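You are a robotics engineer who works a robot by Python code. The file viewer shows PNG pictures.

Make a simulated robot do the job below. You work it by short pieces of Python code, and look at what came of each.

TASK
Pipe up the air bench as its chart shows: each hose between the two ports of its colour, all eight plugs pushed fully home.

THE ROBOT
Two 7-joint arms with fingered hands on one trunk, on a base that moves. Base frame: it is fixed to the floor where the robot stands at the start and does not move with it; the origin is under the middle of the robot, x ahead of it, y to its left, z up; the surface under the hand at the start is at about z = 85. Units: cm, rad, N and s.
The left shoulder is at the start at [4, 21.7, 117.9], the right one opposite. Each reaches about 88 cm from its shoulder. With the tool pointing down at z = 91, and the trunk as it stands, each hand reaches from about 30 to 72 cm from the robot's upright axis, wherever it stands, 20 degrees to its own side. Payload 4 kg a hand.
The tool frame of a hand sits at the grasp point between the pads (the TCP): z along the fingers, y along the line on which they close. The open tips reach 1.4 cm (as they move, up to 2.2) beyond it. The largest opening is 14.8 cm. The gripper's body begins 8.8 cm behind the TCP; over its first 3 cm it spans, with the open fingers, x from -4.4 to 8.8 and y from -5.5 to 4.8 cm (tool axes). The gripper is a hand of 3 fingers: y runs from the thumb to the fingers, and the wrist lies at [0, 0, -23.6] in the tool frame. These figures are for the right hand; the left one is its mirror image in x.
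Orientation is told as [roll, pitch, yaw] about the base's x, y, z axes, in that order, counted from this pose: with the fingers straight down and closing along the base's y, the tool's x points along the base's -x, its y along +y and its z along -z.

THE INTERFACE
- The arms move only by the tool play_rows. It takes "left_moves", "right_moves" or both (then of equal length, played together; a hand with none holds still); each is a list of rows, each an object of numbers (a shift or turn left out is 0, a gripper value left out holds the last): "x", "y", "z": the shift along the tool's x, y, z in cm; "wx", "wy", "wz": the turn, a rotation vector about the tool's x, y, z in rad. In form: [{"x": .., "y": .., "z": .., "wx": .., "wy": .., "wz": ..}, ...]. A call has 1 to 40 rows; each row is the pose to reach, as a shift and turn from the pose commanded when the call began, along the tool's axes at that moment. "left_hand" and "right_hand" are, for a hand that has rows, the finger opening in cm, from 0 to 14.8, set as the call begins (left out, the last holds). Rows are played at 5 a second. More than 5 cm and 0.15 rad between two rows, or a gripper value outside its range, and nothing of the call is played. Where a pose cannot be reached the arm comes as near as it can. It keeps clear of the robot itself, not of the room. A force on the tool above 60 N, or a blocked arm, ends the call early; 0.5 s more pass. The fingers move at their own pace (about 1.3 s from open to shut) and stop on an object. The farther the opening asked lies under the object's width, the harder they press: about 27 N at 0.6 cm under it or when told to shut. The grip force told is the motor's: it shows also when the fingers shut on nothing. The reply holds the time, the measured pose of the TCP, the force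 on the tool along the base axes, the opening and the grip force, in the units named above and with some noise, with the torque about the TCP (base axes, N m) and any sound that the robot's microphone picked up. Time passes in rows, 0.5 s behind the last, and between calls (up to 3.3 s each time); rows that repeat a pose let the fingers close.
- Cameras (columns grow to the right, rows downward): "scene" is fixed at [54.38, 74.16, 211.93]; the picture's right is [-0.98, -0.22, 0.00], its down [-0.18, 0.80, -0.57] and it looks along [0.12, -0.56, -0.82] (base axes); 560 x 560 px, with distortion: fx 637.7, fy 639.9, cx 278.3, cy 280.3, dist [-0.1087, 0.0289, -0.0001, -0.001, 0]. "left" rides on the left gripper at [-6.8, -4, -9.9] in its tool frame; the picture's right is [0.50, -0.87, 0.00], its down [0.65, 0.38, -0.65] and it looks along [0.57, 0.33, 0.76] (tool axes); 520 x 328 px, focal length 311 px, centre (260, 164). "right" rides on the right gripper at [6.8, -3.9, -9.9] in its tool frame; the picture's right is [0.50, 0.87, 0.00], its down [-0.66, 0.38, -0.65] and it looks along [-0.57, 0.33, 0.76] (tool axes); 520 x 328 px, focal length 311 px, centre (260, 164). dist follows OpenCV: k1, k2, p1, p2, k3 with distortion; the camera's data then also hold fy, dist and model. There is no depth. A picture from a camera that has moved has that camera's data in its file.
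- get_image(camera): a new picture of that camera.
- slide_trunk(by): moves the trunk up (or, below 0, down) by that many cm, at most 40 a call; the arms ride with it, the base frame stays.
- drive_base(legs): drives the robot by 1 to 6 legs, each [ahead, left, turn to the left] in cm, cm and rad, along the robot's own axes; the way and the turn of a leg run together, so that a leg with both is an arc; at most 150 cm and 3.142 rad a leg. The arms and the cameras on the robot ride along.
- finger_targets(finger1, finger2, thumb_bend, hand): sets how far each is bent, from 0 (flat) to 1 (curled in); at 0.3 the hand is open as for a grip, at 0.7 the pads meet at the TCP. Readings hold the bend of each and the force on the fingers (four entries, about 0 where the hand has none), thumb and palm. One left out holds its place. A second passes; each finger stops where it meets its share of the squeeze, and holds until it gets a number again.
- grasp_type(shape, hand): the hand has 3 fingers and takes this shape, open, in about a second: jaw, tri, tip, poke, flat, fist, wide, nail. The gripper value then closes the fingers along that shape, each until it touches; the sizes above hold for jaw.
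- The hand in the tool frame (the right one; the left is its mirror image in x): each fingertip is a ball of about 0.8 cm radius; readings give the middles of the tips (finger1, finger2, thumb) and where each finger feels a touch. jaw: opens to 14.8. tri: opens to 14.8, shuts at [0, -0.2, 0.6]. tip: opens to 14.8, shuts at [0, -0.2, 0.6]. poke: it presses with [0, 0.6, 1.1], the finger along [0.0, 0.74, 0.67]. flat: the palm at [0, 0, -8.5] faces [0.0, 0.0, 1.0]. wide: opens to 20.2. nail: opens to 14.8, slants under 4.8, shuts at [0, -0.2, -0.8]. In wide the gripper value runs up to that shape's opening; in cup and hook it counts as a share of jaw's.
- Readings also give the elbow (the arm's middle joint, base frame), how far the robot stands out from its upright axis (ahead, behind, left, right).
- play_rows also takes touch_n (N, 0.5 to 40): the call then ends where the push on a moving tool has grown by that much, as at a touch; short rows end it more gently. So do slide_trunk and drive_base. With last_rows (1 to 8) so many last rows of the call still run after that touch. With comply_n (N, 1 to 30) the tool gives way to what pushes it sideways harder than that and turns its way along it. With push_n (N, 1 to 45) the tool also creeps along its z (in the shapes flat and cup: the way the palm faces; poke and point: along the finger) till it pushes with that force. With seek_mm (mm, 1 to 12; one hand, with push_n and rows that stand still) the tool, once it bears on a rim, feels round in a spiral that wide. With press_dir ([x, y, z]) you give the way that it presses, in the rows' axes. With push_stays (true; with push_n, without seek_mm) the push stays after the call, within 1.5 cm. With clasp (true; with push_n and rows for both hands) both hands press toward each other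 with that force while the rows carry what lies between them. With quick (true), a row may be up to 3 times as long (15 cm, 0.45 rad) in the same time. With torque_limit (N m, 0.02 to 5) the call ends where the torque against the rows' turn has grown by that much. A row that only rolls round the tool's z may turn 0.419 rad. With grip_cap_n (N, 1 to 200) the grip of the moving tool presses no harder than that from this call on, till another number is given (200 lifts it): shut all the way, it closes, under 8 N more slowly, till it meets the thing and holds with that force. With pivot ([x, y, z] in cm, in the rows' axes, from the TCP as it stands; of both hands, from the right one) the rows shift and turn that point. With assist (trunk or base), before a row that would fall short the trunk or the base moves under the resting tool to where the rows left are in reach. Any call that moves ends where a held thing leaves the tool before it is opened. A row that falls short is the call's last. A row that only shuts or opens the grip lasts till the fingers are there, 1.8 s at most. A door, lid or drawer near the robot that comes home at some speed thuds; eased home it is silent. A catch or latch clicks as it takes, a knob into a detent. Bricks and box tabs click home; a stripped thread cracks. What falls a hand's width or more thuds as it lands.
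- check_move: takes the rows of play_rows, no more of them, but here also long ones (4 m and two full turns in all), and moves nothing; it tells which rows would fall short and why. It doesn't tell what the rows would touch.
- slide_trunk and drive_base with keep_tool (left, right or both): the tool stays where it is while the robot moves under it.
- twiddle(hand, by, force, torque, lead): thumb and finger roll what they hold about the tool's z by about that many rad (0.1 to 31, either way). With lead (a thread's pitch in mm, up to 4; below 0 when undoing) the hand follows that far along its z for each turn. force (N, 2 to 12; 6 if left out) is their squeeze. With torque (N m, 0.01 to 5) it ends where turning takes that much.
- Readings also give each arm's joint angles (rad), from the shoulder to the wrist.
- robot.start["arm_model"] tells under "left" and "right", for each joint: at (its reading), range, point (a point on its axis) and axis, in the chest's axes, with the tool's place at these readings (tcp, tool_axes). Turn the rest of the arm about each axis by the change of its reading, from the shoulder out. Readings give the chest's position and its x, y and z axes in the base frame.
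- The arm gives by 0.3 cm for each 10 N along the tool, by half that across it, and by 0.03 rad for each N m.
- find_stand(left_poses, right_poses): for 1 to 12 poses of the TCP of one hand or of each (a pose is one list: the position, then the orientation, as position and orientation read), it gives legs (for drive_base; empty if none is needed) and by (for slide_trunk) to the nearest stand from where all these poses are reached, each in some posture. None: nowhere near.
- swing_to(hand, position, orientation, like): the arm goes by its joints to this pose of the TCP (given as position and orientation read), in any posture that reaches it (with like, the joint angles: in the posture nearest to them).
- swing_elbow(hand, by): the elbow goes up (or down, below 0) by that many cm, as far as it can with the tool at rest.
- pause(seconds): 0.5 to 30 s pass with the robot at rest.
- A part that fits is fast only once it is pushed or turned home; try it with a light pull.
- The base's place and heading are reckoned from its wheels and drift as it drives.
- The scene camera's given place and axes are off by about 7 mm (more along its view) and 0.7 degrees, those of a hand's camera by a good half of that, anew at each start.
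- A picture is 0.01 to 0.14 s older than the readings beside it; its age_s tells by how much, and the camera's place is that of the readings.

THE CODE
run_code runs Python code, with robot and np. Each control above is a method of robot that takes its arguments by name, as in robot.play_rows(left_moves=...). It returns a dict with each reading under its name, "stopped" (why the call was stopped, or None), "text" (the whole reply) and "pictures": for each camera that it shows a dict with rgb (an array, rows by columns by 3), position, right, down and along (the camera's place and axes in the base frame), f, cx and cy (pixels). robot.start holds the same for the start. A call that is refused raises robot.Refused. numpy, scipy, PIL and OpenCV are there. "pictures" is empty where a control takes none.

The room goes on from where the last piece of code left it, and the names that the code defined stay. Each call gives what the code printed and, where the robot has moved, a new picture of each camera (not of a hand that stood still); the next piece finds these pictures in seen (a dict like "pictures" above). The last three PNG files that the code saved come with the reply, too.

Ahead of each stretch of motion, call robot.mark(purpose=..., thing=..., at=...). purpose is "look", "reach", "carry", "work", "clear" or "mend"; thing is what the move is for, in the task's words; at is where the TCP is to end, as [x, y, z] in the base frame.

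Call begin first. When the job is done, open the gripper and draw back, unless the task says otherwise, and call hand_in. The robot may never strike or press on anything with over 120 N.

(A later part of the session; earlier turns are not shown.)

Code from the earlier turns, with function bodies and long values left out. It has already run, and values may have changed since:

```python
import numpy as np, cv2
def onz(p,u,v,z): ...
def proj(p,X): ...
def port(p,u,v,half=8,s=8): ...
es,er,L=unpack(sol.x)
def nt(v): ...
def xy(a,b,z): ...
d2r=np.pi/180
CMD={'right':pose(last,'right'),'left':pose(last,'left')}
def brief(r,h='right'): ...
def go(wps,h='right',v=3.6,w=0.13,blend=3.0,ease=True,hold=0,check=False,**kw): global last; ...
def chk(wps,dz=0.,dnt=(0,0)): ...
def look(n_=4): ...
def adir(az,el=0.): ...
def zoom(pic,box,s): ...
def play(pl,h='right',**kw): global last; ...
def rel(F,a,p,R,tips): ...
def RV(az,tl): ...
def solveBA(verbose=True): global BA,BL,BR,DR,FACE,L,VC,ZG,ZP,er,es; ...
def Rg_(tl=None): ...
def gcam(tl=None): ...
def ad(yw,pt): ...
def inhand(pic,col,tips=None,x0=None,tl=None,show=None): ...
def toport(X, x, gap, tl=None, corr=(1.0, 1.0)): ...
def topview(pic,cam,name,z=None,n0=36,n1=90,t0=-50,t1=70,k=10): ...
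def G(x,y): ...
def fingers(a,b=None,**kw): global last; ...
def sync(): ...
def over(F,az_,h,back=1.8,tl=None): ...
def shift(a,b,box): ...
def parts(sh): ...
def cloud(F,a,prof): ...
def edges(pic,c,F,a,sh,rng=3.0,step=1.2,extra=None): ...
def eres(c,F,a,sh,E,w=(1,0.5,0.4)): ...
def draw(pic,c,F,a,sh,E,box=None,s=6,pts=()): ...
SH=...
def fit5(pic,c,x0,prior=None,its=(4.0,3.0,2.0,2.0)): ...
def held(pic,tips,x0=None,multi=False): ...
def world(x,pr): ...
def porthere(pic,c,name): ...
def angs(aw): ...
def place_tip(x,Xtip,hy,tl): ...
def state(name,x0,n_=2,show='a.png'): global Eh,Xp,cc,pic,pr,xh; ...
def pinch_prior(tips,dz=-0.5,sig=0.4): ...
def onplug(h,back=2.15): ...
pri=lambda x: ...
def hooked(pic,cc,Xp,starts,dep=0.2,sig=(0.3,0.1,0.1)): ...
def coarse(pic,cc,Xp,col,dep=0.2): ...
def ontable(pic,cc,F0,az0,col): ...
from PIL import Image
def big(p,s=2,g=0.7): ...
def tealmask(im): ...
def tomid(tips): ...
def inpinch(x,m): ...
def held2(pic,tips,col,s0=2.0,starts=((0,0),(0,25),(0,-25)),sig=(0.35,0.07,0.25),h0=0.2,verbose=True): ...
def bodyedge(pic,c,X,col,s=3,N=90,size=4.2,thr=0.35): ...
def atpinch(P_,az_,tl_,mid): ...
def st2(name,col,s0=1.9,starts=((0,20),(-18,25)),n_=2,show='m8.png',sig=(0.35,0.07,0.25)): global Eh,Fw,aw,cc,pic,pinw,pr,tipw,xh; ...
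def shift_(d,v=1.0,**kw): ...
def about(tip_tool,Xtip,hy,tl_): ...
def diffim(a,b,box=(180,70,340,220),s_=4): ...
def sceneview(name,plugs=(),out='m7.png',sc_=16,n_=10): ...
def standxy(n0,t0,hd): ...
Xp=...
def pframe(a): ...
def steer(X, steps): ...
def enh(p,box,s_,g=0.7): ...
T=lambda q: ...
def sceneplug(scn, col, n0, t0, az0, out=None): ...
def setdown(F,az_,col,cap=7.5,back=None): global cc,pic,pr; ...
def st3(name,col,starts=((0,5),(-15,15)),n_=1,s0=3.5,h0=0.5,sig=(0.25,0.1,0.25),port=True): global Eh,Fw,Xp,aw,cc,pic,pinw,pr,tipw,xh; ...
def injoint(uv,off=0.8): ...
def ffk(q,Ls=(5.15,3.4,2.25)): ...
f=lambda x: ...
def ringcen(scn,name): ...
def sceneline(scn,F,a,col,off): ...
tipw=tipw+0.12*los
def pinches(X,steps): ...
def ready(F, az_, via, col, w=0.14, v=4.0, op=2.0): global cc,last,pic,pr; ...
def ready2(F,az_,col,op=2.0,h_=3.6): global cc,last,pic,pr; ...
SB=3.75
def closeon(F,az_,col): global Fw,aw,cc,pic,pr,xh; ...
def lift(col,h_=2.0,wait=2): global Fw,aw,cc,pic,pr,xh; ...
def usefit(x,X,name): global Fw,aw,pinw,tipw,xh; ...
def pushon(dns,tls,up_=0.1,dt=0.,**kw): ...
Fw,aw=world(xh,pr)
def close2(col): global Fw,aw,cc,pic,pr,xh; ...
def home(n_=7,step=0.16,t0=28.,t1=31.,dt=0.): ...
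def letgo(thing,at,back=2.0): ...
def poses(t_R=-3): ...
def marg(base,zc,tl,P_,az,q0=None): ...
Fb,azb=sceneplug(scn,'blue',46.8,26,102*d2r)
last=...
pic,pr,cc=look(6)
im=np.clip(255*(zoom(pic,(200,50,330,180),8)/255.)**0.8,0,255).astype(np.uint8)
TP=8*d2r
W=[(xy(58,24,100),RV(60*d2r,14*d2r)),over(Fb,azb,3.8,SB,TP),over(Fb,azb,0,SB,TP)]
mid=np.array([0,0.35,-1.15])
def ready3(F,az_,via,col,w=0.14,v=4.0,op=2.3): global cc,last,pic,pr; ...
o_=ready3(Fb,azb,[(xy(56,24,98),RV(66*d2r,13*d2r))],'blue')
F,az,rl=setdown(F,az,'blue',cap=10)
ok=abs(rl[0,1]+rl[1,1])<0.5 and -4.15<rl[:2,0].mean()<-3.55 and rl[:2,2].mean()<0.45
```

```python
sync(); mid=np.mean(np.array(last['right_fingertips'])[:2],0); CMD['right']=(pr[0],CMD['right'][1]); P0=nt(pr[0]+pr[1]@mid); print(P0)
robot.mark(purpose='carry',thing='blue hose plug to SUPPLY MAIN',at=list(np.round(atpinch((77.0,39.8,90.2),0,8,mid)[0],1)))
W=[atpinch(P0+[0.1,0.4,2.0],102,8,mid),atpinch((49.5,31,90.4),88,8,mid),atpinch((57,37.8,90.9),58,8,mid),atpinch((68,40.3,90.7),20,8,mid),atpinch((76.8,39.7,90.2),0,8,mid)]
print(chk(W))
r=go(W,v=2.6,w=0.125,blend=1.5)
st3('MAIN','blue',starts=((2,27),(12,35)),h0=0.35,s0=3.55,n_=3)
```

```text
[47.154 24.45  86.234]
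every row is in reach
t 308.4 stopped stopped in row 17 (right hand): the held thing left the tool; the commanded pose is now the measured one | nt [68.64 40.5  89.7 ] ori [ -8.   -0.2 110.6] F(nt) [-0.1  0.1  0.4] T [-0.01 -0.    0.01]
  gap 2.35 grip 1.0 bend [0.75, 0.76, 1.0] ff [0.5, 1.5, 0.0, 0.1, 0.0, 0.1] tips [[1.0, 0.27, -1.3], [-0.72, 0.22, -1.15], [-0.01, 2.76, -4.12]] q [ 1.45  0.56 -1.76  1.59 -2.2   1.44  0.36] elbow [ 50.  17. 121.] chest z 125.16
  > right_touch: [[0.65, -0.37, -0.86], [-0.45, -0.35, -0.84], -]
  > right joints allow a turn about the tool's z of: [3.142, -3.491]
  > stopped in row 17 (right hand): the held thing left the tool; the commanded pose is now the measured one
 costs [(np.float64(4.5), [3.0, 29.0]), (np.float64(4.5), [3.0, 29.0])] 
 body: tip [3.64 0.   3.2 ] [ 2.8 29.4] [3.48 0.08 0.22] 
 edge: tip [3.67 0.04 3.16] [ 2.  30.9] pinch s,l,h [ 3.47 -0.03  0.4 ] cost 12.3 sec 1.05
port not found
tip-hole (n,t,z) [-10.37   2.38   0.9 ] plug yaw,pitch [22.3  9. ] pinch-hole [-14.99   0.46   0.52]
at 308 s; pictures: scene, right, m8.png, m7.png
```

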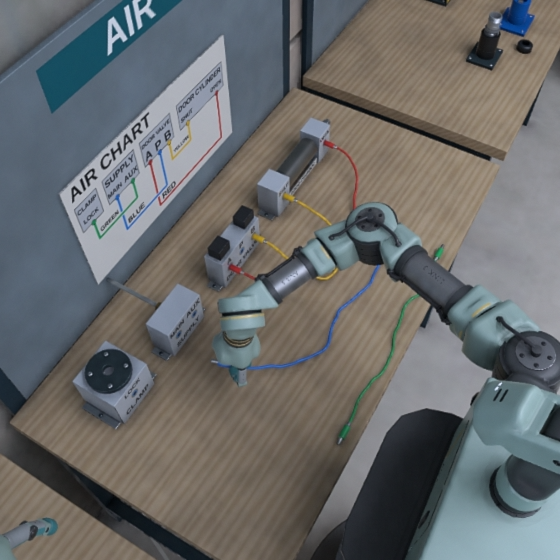

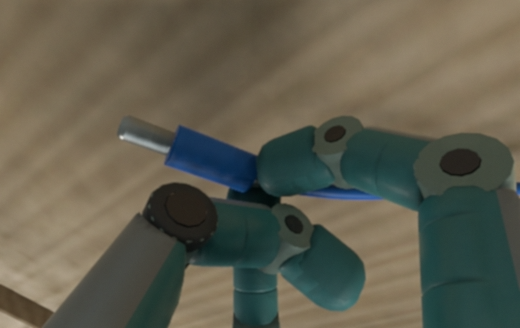

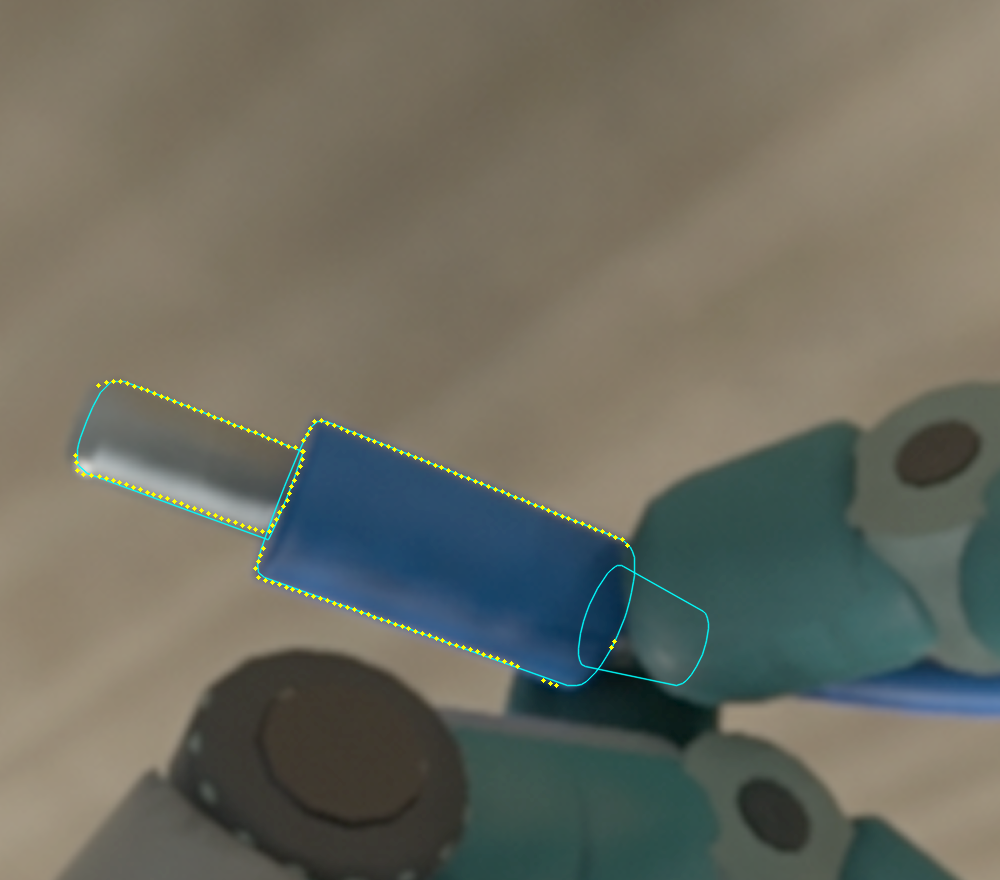

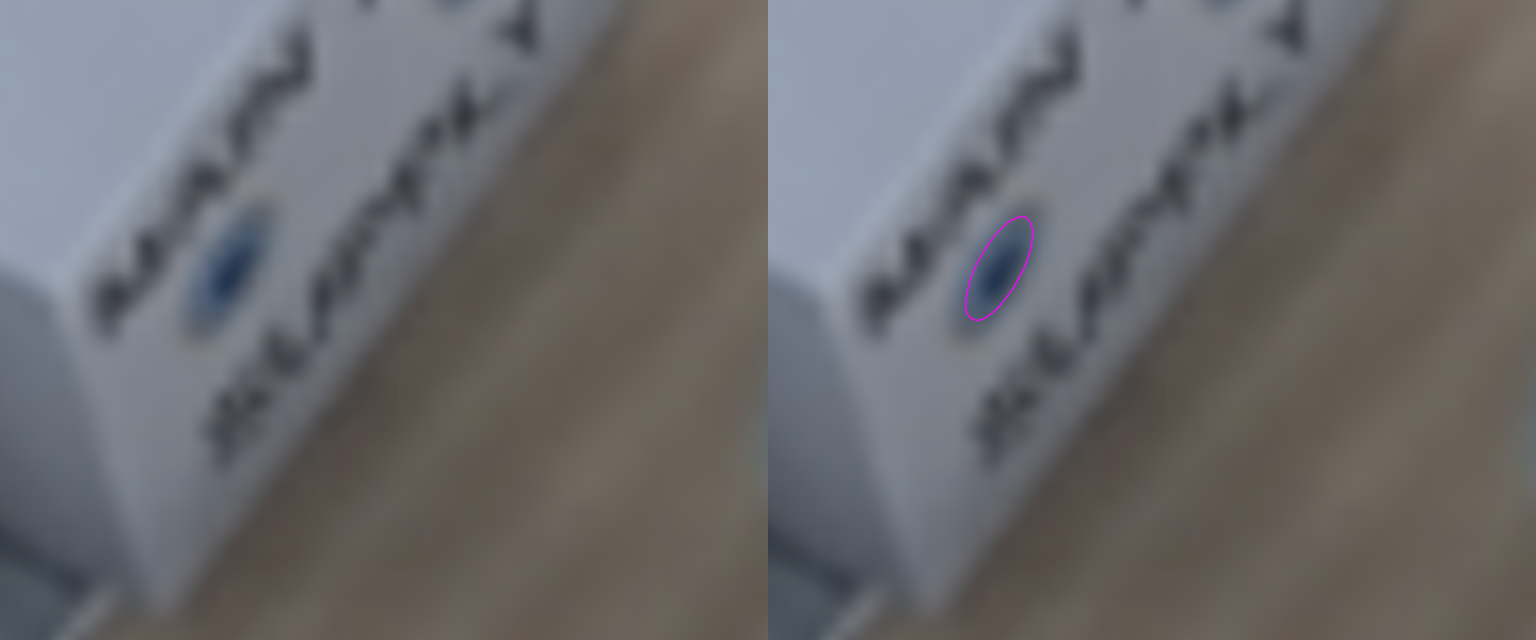

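```python
mid=np.mean(np.array(last['right_fingertips'])[:2],0); CMD['right']=(pr[0],CMD['right'][1])
r=go([atpinch((73.5,39.9,90.5),7,8,mid),atpinch((76.8,39.6,90.2),0,8,mid)],v=2.4,w=0.11,blend=1.5)
st3('MAIN','blue',starts=((2,30),(12,35)),h0=0.4,s0=3.5,n_=4)
```

```text
t 309.5 stopped stopped in row 3 (right hand): the held thing left the tool; the commanded pose is now the measured one | nt [69.76 40.4  89.5 ] ori [ -7.8  -0.1 107.8] F(nt) [-0.2  0.4  0.8] T [-0.02  0.03  0.01]
  gap 2.39 grip 1.2 bend [0.75, 0.76, 1.0] ff [0.3, 1.5, 0.0, 0.1, 0.0, 0.1] tips [[1.0, 0.27, -1.3], [-0.72, 0.22, -1.15], [-0.01, 2.76, -4.12]] q [ 1.44  0.55 -1.76  1.54 -2.19  1.44  0.38] elbow [ 51.  17. 120.] chest z 125.16
  > right_touch: [-, [-0.42, -0.39, -1.0], -]
  > right joints allow a turn about the tool's z of: [3.142, -3.491]
  > stopped in row 3 (right hand): the held thing left the tool; the commanded pose is now the measured one
 costs [(np.float64(5.4), [2.0, 29.0]), (np.float64(5.4), [2.0, 29.0])] 
 body: tip [ 3.68 -0.01  3.17] [ 2.3 29.4] [3.49 0.06 0.26] 
 edge: tip [3.71 0.05 3.1 ] [ 2.  30.3] pinch s,l,h [ 3.48 -0.03  0.42] cost 8.4 sec 0.89
port not found
tip-hole (n,t,z) [-9.22  2.13  0.58] plug yaw,pitch [19.7  8.1] pinch-hole [-13.93   0.41   0.29]
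at 310 s; pictures: scene, right, m8.png, m7.png
```

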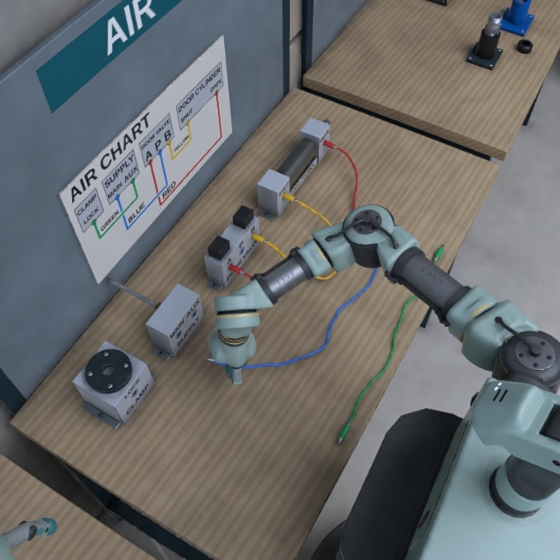

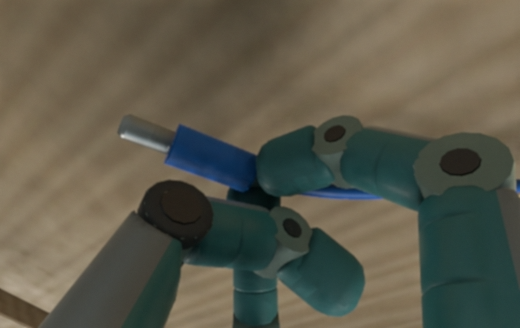

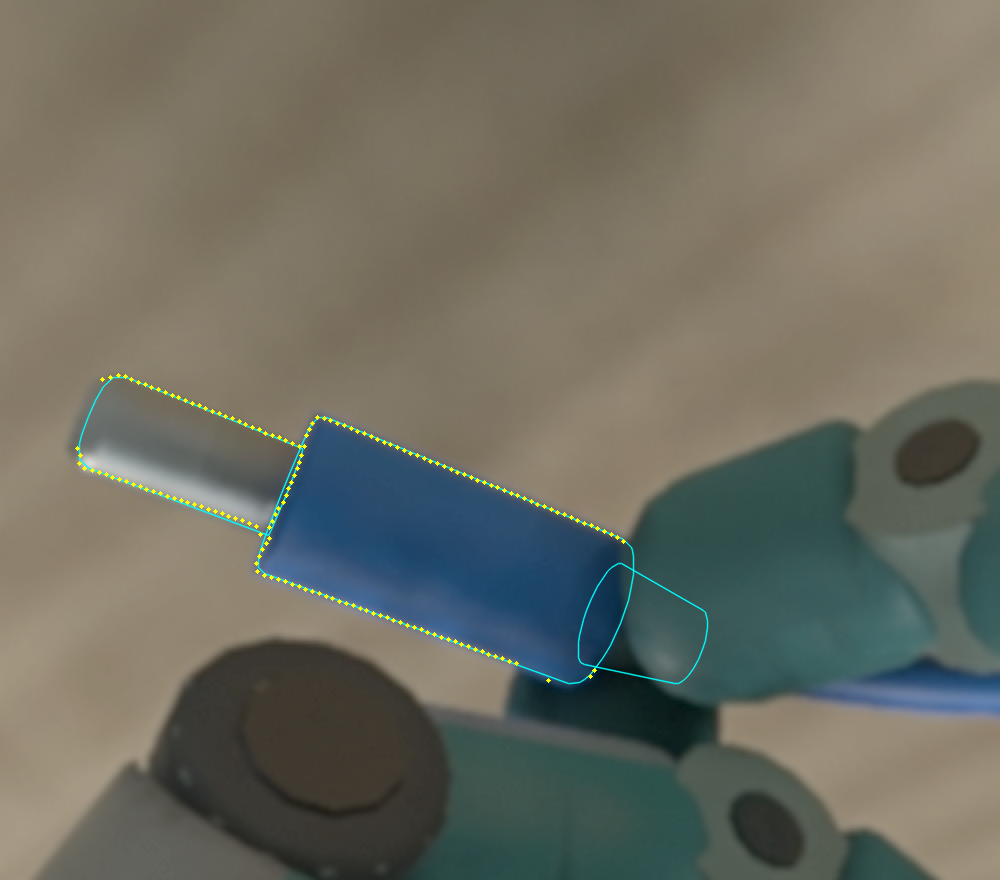

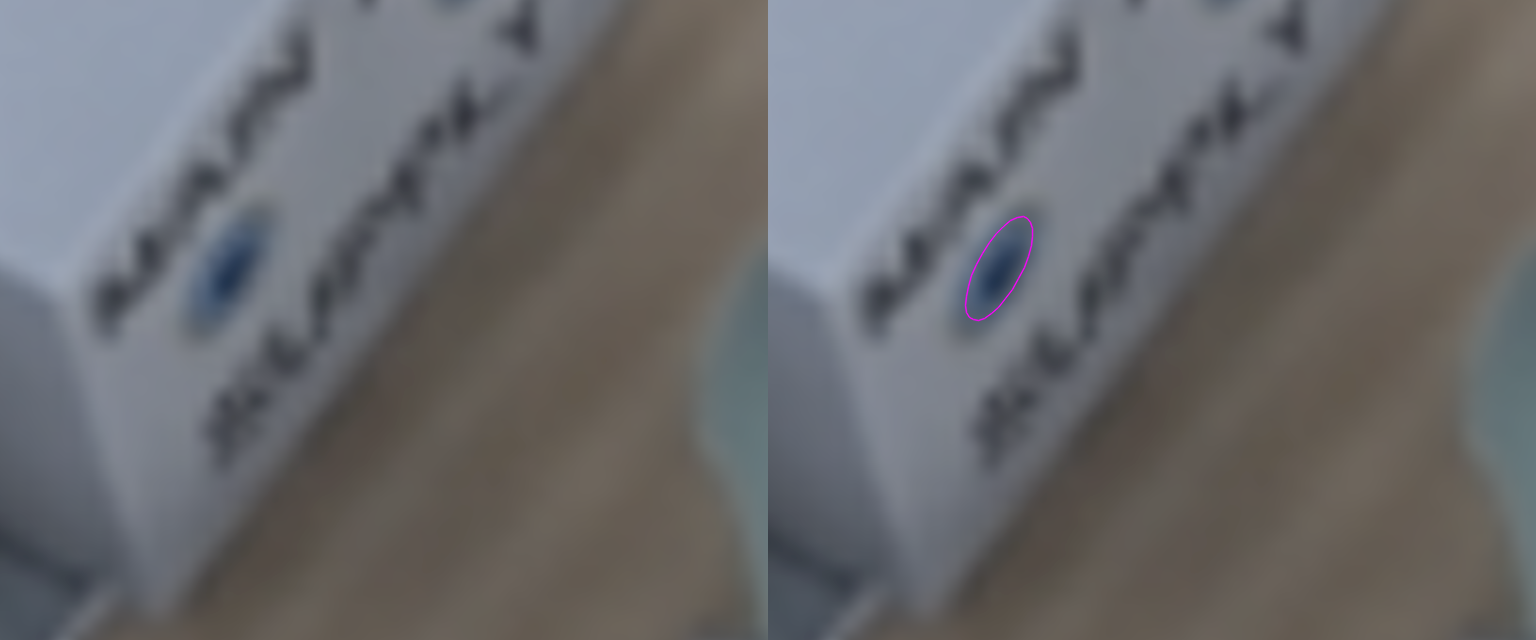

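```python
mid=np.mean(np.array(last['right_fingertips'])[:2],0); CMD['right']=(pr[0],CMD['right'][1])
r=go([atpinch((73.8,39.9,90.4),6,8,mid),atpinch((76.8,39.6,90.2),0,8,mid)],v=2.4,w=0.11,blend=1.5)
st3('MAIN','blue',starts=((2,30),(12,35)),h0=0.4,s0=3.5,n_=4)
```

```text
t 312.3 stopped None | nt [77.22 39.65 88.87] ori [-8.  -0.2 90.5] F(nt) [-0.7  0.4  0.3] T [ 0.01 -0.01 -0.02]
  gap 2.38 grip 1.0 bend [0.75, 0.76, 1.0] ff [0.2, 1.9, 0.0, 0.0, 0.0, 0.1] tips [[1.0, 0.27, -1.3], [-0.72, 0.22, -1.15], [0.06, 2.75, -4.09]] q [ 1.42  0.4  -1.71  1.13 -2.14  1.45  0.4 ] elbow [ 52.  22. 119.] chest z 125.11
  > right_touch: [-, [-0.47, -0.37, -0.95], -]
  > right joints allow a turn about the tool's z of: [2.967, -3.491]
 costs [(np.float64(4.4), [3.0, 30.0]), (np.float64(4.4), [3.0, 30.0])] 
 body: tip [3.7  0.11 3.14] [ 3.3 29.8] [3.5  0.   0.35] 
 edge: tip [ 3.63 -0.01  3.31] [ 1.8 32.1] pinch s,l,h [3.51 0.02 0.36] cost 13.2 sec 1.04
MAIN seen [83.03 39.88 90.37] map [83.32 39.76 90.39] ring 0.85
tip-hole (n,t,z) [-1.25 -0.17  0.26] plug yaw,pitch [ 2.  10.2] pinch-hole [-6.26 -0.33 -0.28]
at 312 s; pictures: scene, right, m8.png, m7.png
```

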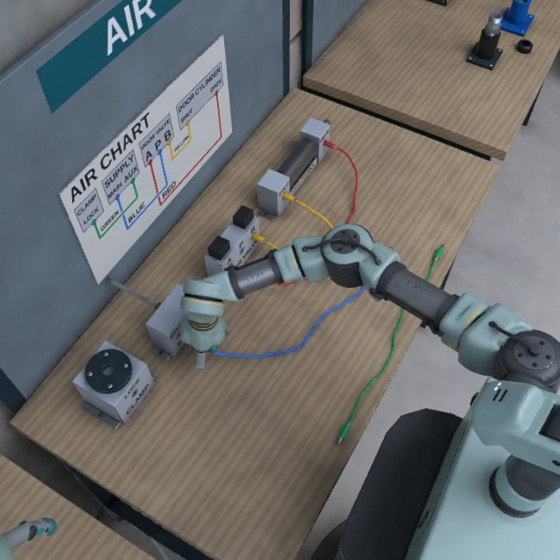

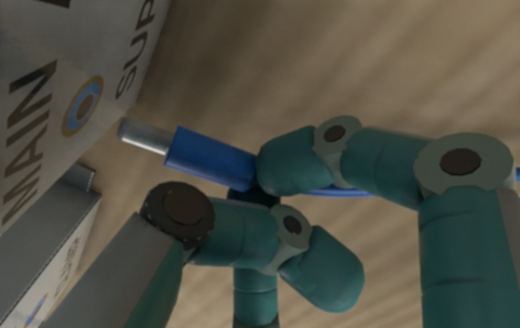

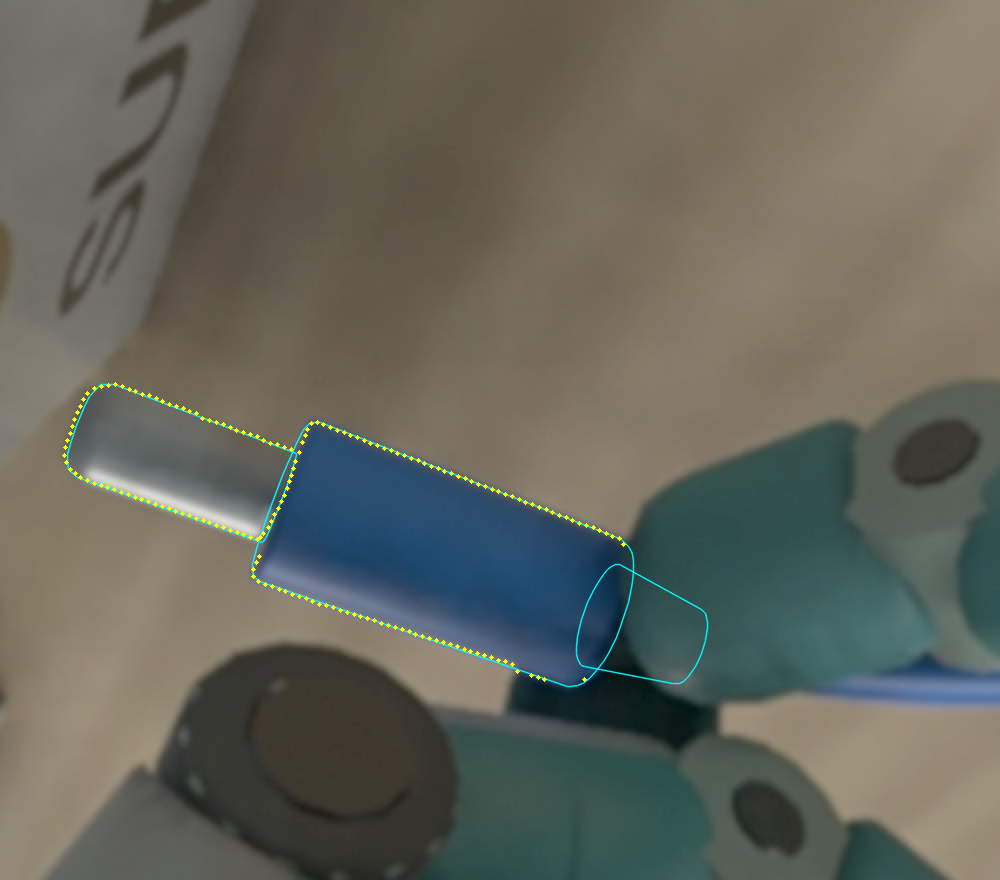

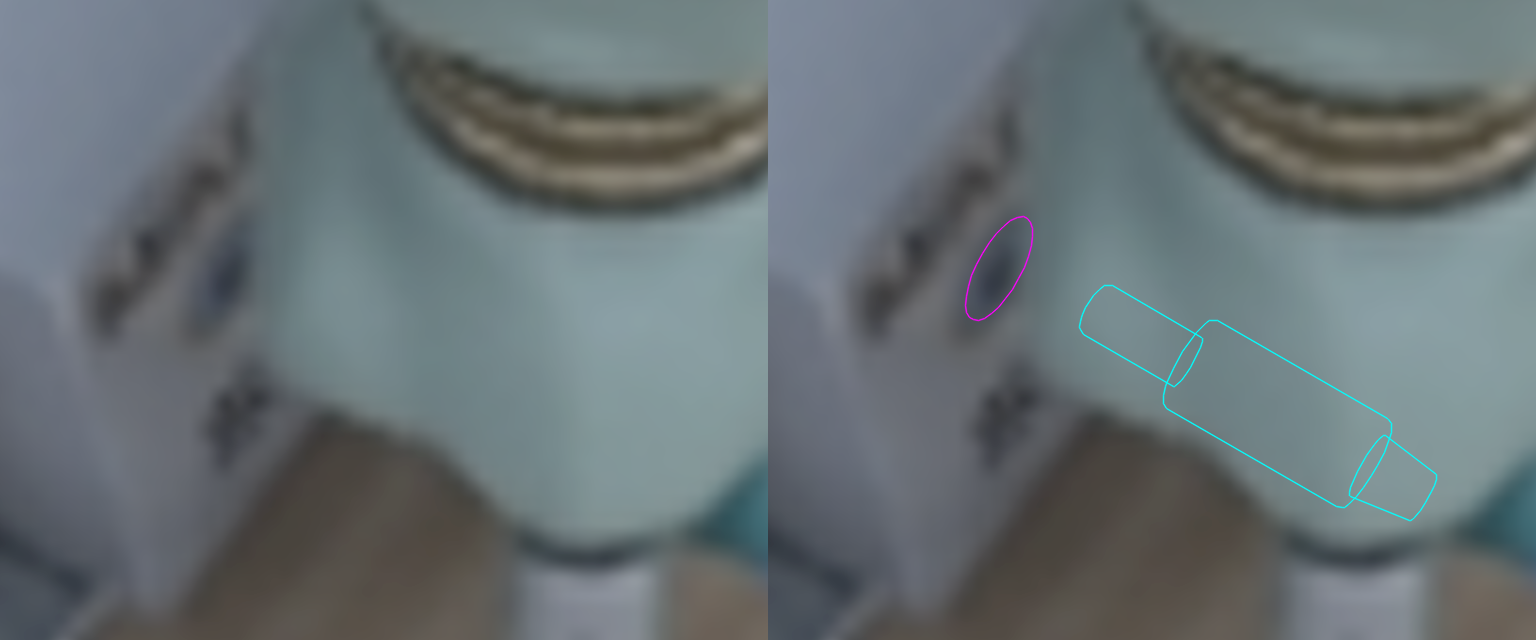

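```python
X=Xp.copy(); yw,pt=angs(aw)
robot.mark(purpose='work',thing='blue hose plug into SUPPLY MAIN',at=list(np.round(atpinch((80.3,39.9,90.7),0,30,mid)[0],1)))
def enter(X,ct=-0.03,cz=0.05,hy=0,tl=8):
    yw,pt=angs(aw); d0=nt(tipw-X); st=[]
    for dn in (d0[0]*0.85,d0[0]*0.6,-0.4):
        f_=np.clip((dn+0.4)/(d0[0]+0.4),0,1); st.append((dn,ct+(d0[1]-ct)*f_,cz+(d0[2]-cz)*f_,yw,pt,hy,tl))
    st+=[(-0.15,ct,cz,yw,pt,hy,tl),(0.05,ct,cz,yw,pt,hy,tl),(0.2,ct,cz+0.02,yw,pt,hy,tl),(0.33,ct,cz+0.04,yw,pt-0.5,hy,tl+0.5)]
    return play(steer(X,st),touch_n=4)
r=enter(X)
st3('MAIN','blue',starts=((2,30),),h0=0.4,s0=3.5,n_=3,port=False); print(nt(pinw-X).round(2),nt(tipw-X).round(2))
```

```text
t 314.4 stopped None | nt [78.64 39.93 88.87] ori [-8.7 -0.1 90.1] F(nt) [-0.4 -0.3  0.2] T [ 0.03 -0.02  0.06]
  gap 2.37 grip 1.2 bend [0.75, 0.76, 1.0] ff [0.9, 2.0, 0.0, 0.0, 0.1, 0.0] tips [[1.0, 0.27, -1.3], [-0.72, 0.22, -1.15], [-0.04, 2.81, -4.1]] q [ 1.41  0.36 -1.71  1.03 -2.12  1.44  0.36] elbow [ 53.  24. 119.] chest z 125.11
  > right_touch: [[0.78, -0.38, -0.72], [-0.33, -0.36, -0.94], -]
  > right joints allow a turn about the tool's z of: [2.967, -3.316]
 costs [(np.float64(6.6), [3.0, 29.0])] 
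 body: tip [3.74 0.07 3.06] [ 2.6 28.6] [3.5  0.   0.32] 
 edge: tip [3.7  0.04 3.12] [ 2.6 29.4] pinch s,l,h [3.49 0.03 0.33] cost 12.3 sec 0.81
tip-hole (n,t,z) [-0.09  0.23  0.04] plug yaw,pitch [2.3 8.1] pinch-hole [-5.1   0.06 -0.34]
[-4.81 -0.06 -0.32] [0.2  0.11 0.06]
at 314 s; pictures: scene, right, m8.png, m7.png
```

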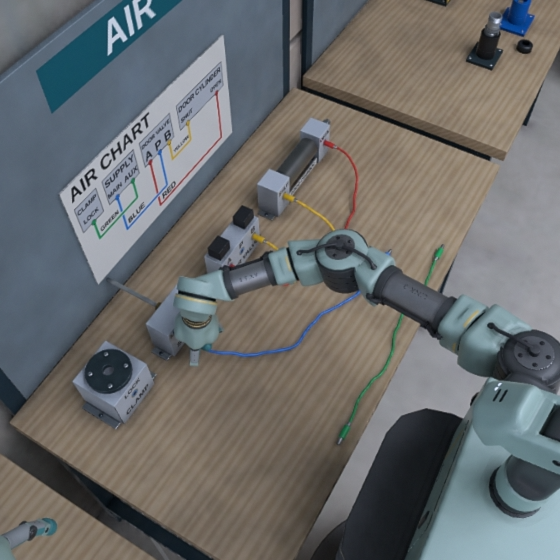

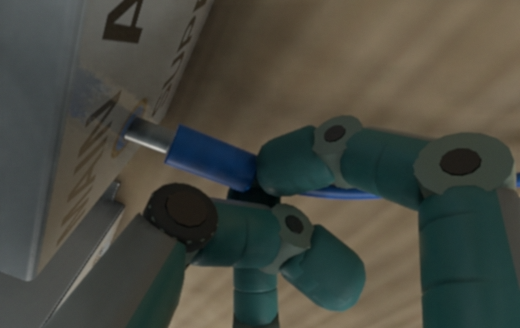

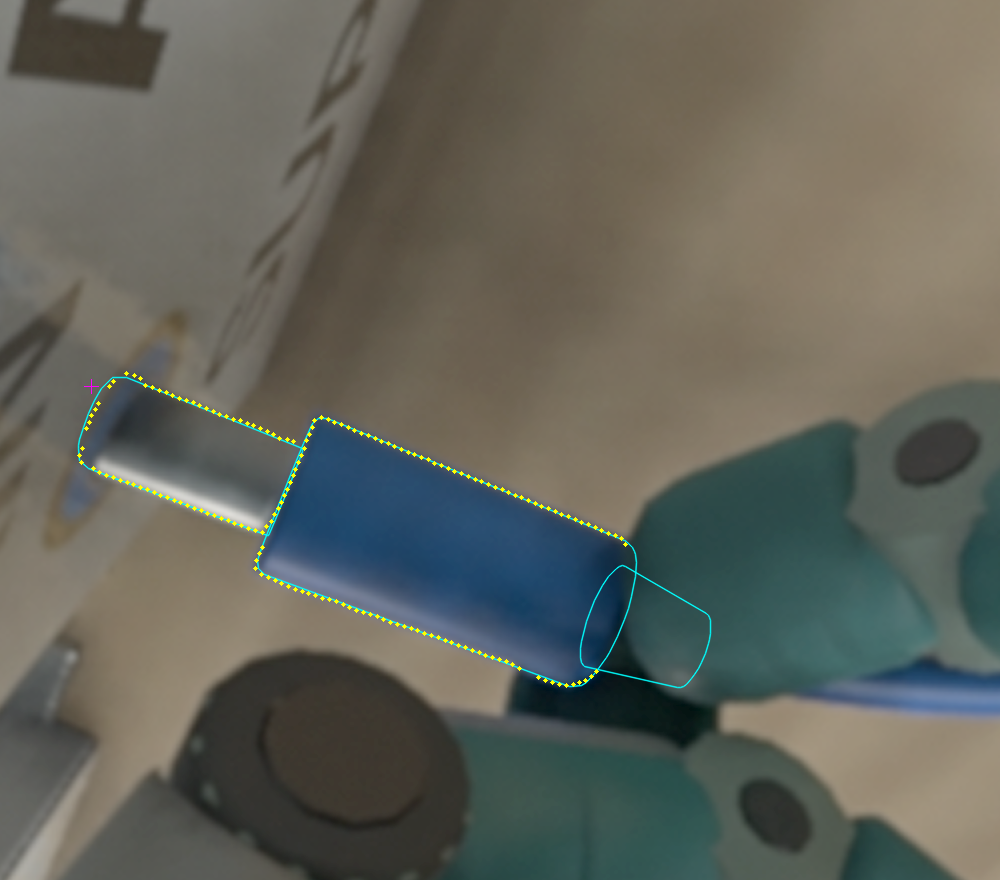

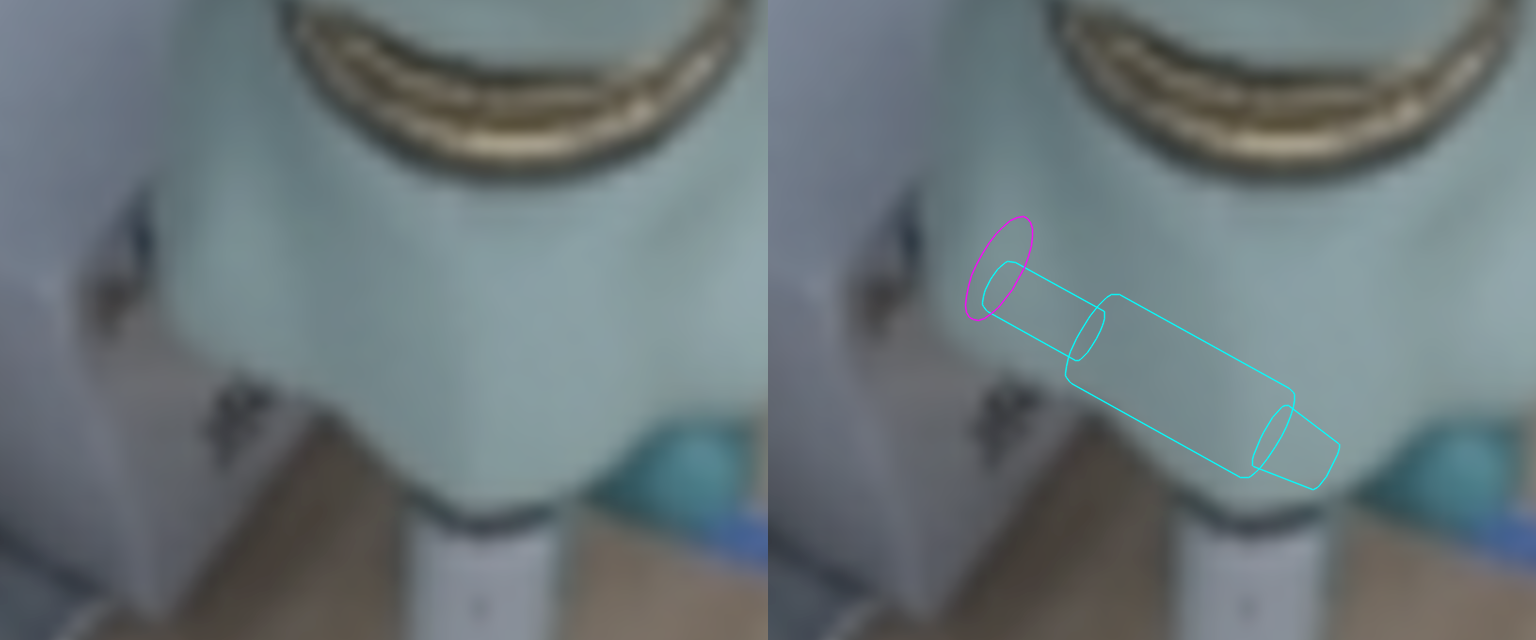

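```python
def tocatch(X,dt=0.,dz=0.25,end=-3.55):
    p=nt(pinw-X); st=[]
    for dn,f_,tl_ in ((0.06,0.22,10.5),(0.12,0.55,13),(0.2,0.87,16),(0.32,1,19)):
        st.append((p[0]+dn,p[1]+(dt-p[1])*f_,p[2]+(dz-p[2])*f_,0,tl_))
    a=p[0]+0.32
    for k,tl_ in enumerate((21,22.6,24.2,25.6,27,28)): st.append((a+(end-a)*(k+1)/6,dt,dz-0.02,0,tl_))
    return play(pinches(X,st),touch_n=13,grip_cap_n=24)
r=tocatch(X,0.07,0.2)
st3('MAIN','blue',starts=((0,4),),h0=0.2,s0=3.6,n_=3,port=False); print(nt(pinw-X).round(2),nt(tipw-X).round(2))
```

```text
t 316.9 stopped None | nt [79.67 40.02 89.59] ori [-27.6  -0.   90.2] F(nt) [-10.4  -1.4  -0.6] T [ 0.    0.02 -0.02]
  gap 2.14 grip 6.8 bend [0.74, 0.75, 1.0] ff [7.3, 7.4, 0.0, 0.0, 0.1, 0.0] tips [[1.09, 0.59, -1.19], [-0.87, 0.64, -1.12], [-0.04, 2.91, -3.78]] q [ 1.38  0.48 -1.72  1.38 -2.5   1.25  0.8 ] elbow [ 51.  19. 118.] chest z 125.14
  > right_touch: [[0.84, 0.02, -0.66], [-0.38, 0.03, -0.42], -]
  > right joints allow a turn about the tool's z of: [2.443, -4.189]
 costs [(np.float64(8.5), [2.0, 4.0])] 
 body: tip [ 4.04 -0.02  1.07] [1.9 4.2] [ 3.64  0.09 -0.  ] 
 edge: tip [ 4.03 -0.05  1.14] [1.2 6.1] pinch s,l,h [3.64 0.05 0.1 ] cost 6.0 sec 1.04
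tip-hole (n,t,z) [0.51 0.2  0.11] plug yaw,pitch [1.5 3.7] pinch-hole [-4.65  0.11 -0.12]
[-4.36 -0.01 -0.1 ] [0.8  0.08 0.13]
at 317 s; pictures: scene, right, m8.png, m7.png
```

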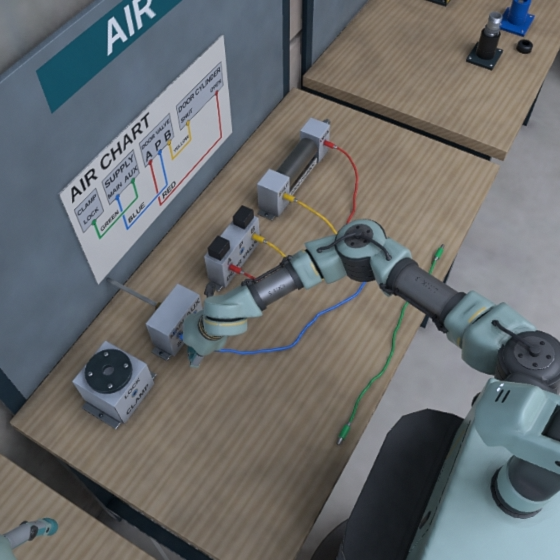

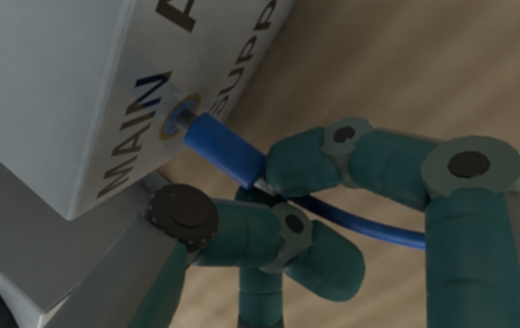

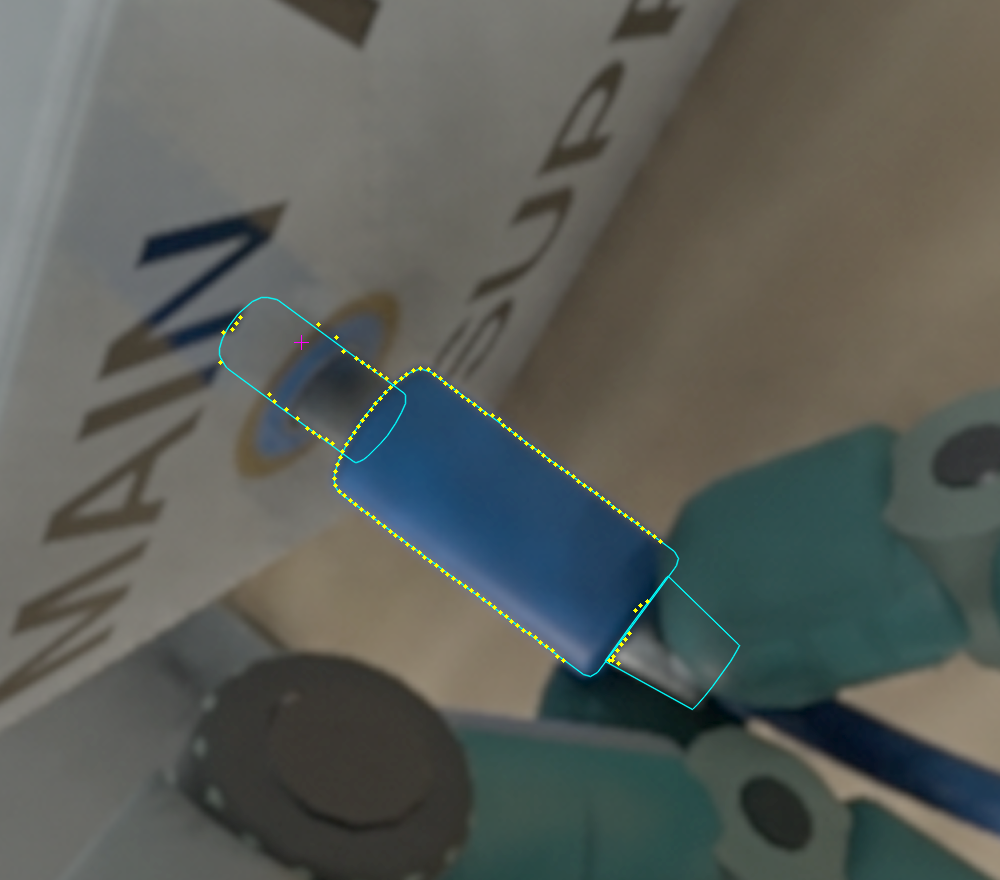

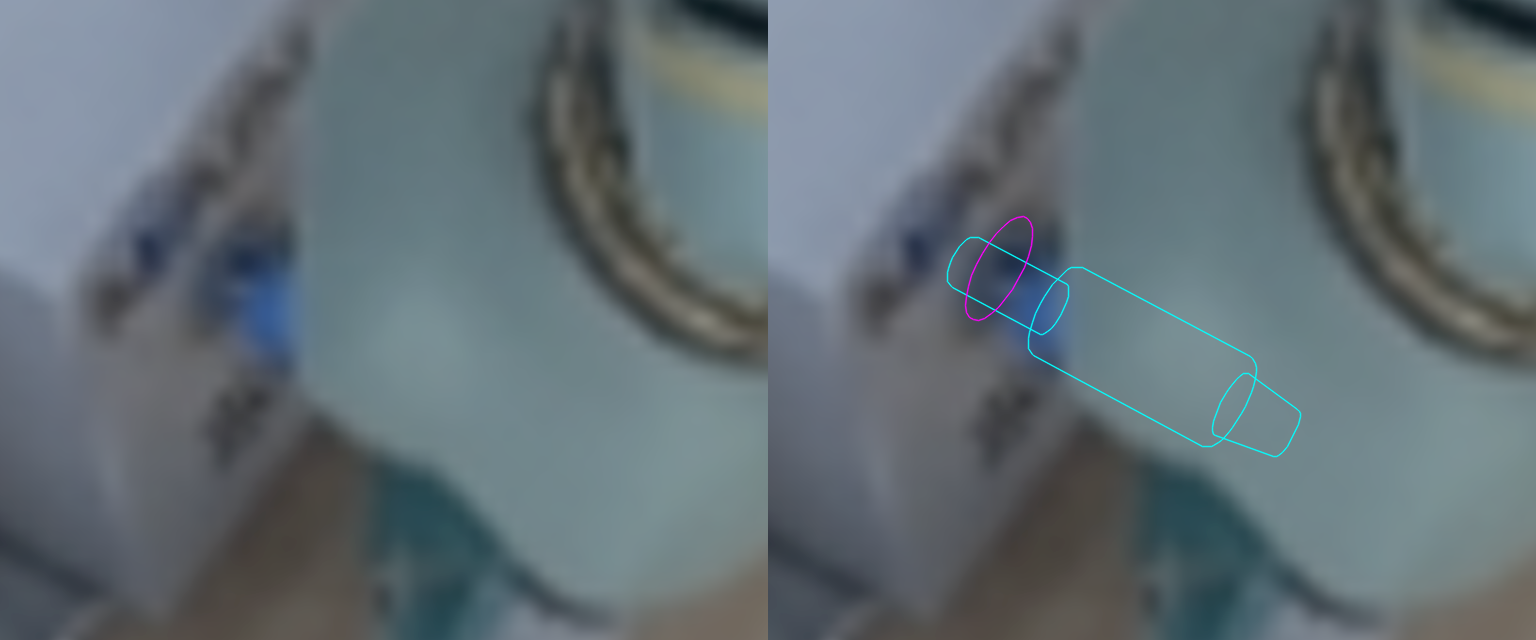

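```python
r=home(n_=8,dt=-0.06)
st3('MAIN','blue',starts=((0,0),),h0=0.2,s0=3.5,n_=3,port=False); print(nt(pinw-X).round(2),nt(tipw-X).round(2))
```

```text
t 317.8 stopped None | nt [79.71 40.1  89.73] ori [-27.8  -0.3  90.2] F(nt) [-13.1  -1.2   2.6] T [ 0.01  0.03 -0.02]
  gap 2.56 grip 8.6 bend [0.73, 0.74, 1.0] ff [7.9, 8.8, 0.0, 0.0, 0.0, 0.0] tips [[1.1, 0.57, -0.89], [-0.69, 0.45, -0.79], [0.06, 2.78, -4.17]] q [ 1.38  0.49 -1.72  1.38 -2.5   1.25  0.8 ] elbow [ 51.  19. 118.] chest z 125.05
  > right_mean force: [-11.96, 2.94, 3.02]
  > right_touch: [[0.78, 0.08, -0.19], [-0.36, 0.02, -0.27], -]
t 320.1 stopped None | nt [80.46 39.95 90.14] ori [-30.   -0.2  90. ] F(nt) [-26.8  -1.5   3.8] T [-0.05  0.09 -0.03]
  gap 2.32 grip 14.0 bend [0.71, 0.73, 1.0] ff [13.4, 14.2, 0.0, 0.0, 0.0, 0.0] tips [[1.13, 1.2, -0.72], [-0.7, 1.2, -0.82], [0.01, 2.83, -3.97]] q [ 1.37  0.48 -1.71  1.38 -2.54  1.23  0.83] elbow [ 51.  19. 118.] chest z 125.11
  > right_touch: [[0.69, 0.89, -0.25], [-0.36, 0.84, -0.29], -]
  > right joints allow a turn about the tool's z of: [2.443, -4.363]
 costs [(np.float64(6.7), [3.0, -0.0])] 
 body: tip [ 3.45 -0.    0.17] [ 3.1 -0. ] [ 3.35  0.05 -0.1 ] 
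 edge: tip [ 3.43 -0.14  0.44] [0.7 5. ] pinch s,l,h [ 3.34 -0.01  0.06] cost 6.4 sec 0.92
tip-hole (n,t,z) [0.61 0.13 0.13] plug yaw,pitch [0.7 5.1] pinch-hole [-4.25  0.06 -0.25]
[-3.96 -0.06 -0.23] [0.9  0.01 0.15]
at 320 s; pictures: scene, right, m8.png, m7.png
```

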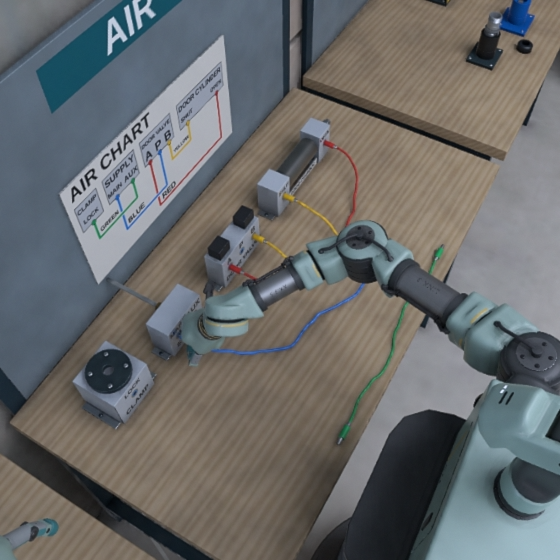

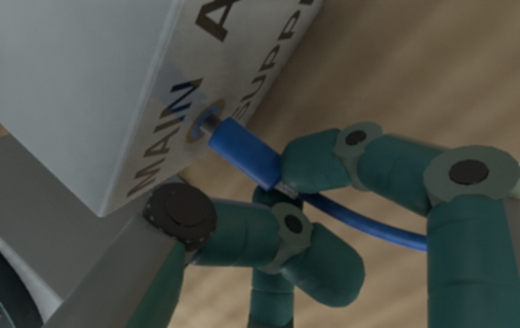

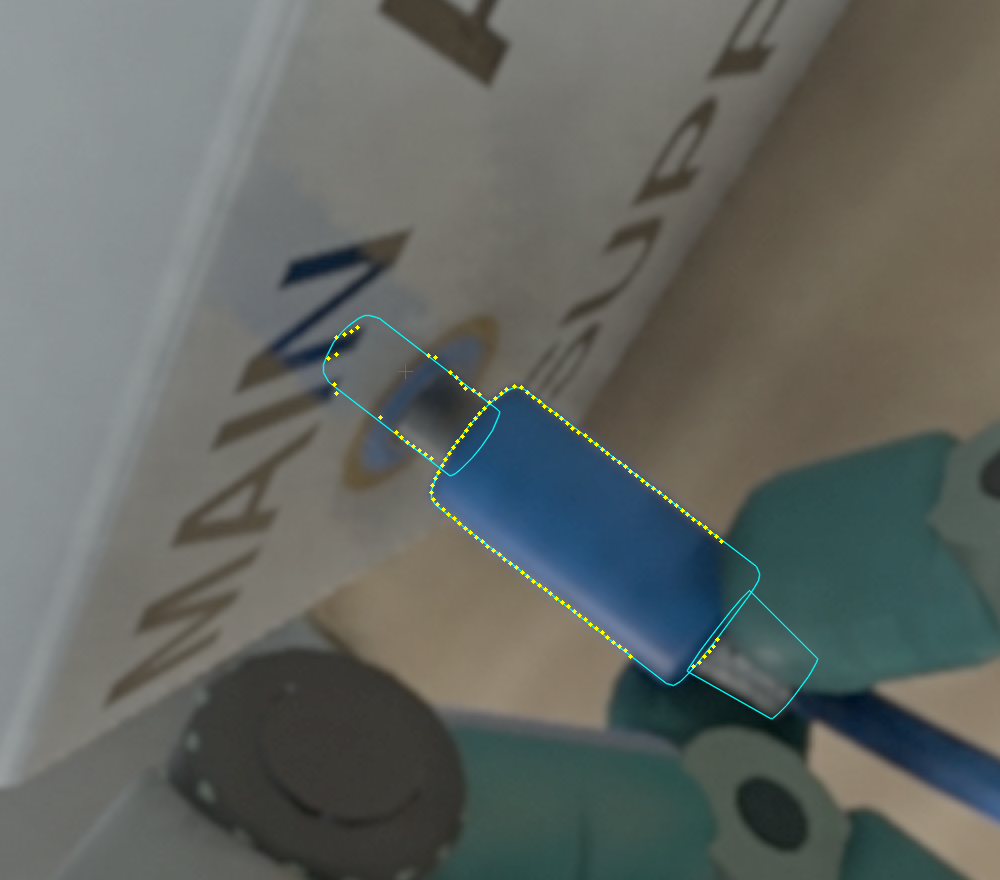

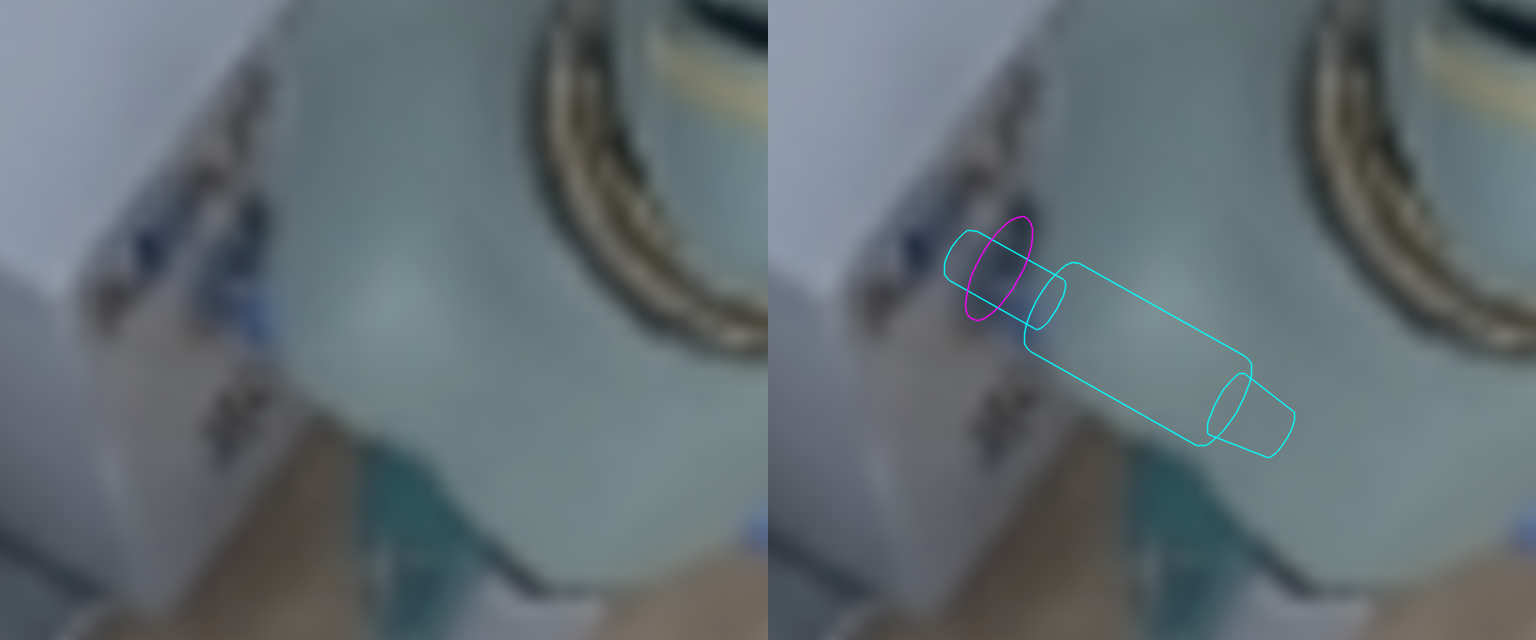

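```python
p0,Rc=CMD['right']
r=play([(p0+xy(a,-0.15*c_,c_),Rc) for a,c_ in ((0.0,0.13),(0.02,0.26),(0.05,0.38),(0.1,0.48),(0.16,0.55))])
st3('MAIN','blue',starts=((0,0),),h0=0.15,s0=3.4,n_=3,port=False); print(nt(pinw-X).round(2),nt(tipw-X).round(2))
```

```text
t 321.7 stopped None | nt [80.91 39.88 90.48] ori [-30.3  -0.3  90. ] F(nt) [-17.8   0.5  -2.6] T [ 0.04  0.05 -0.03]
  gap 2.39 grip 11.2 bend [0.71, 0.73, 1.0] ff [11.6, 9.8, 0.1, 0.0, 0.1, 0.0] tips [[1.19, 1.13, -0.75], [-0.7, 1.2, -0.82], [0.01, 2.83, -3.97]] q [ 1.38  0.48 -1.71  1.37 -2.53  1.23  0.82] elbow [ 51.  19. 119.] chest z 125.13
  > right_touch: [[0.69, 0.73, -0.2], [-0.35, 0.73, -0.27], -]
  > right joints allow a turn about the tool's z of: [2.443, -4.363]
  > heard: snap
 costs [(np.float64(12.5), [-3.0, 4.0])] 
 body: tip [ 3.61 -0.38  0.44] [-2.9  3.9] [ 3.49 -0.12  0.  ] 
 edge: tip [ 3.63 -0.2   0.24] [-1.4  4. ] pinch s,l,h [ 3.5  -0.17  0.2 ] cost 12.3 sec 0.87
tip-hole (n,t,z) [ 1.25 -0.05  0.28] plug yaw,pitch [-1.4  4.2] pinch-hole [-3.78 -0.09  0.12]
[-3.49 -0.21  0.14] [ 1.54 -0.16  0.3 ]
at 322 s; pictures: scene, right, m8.png, m7.png
```

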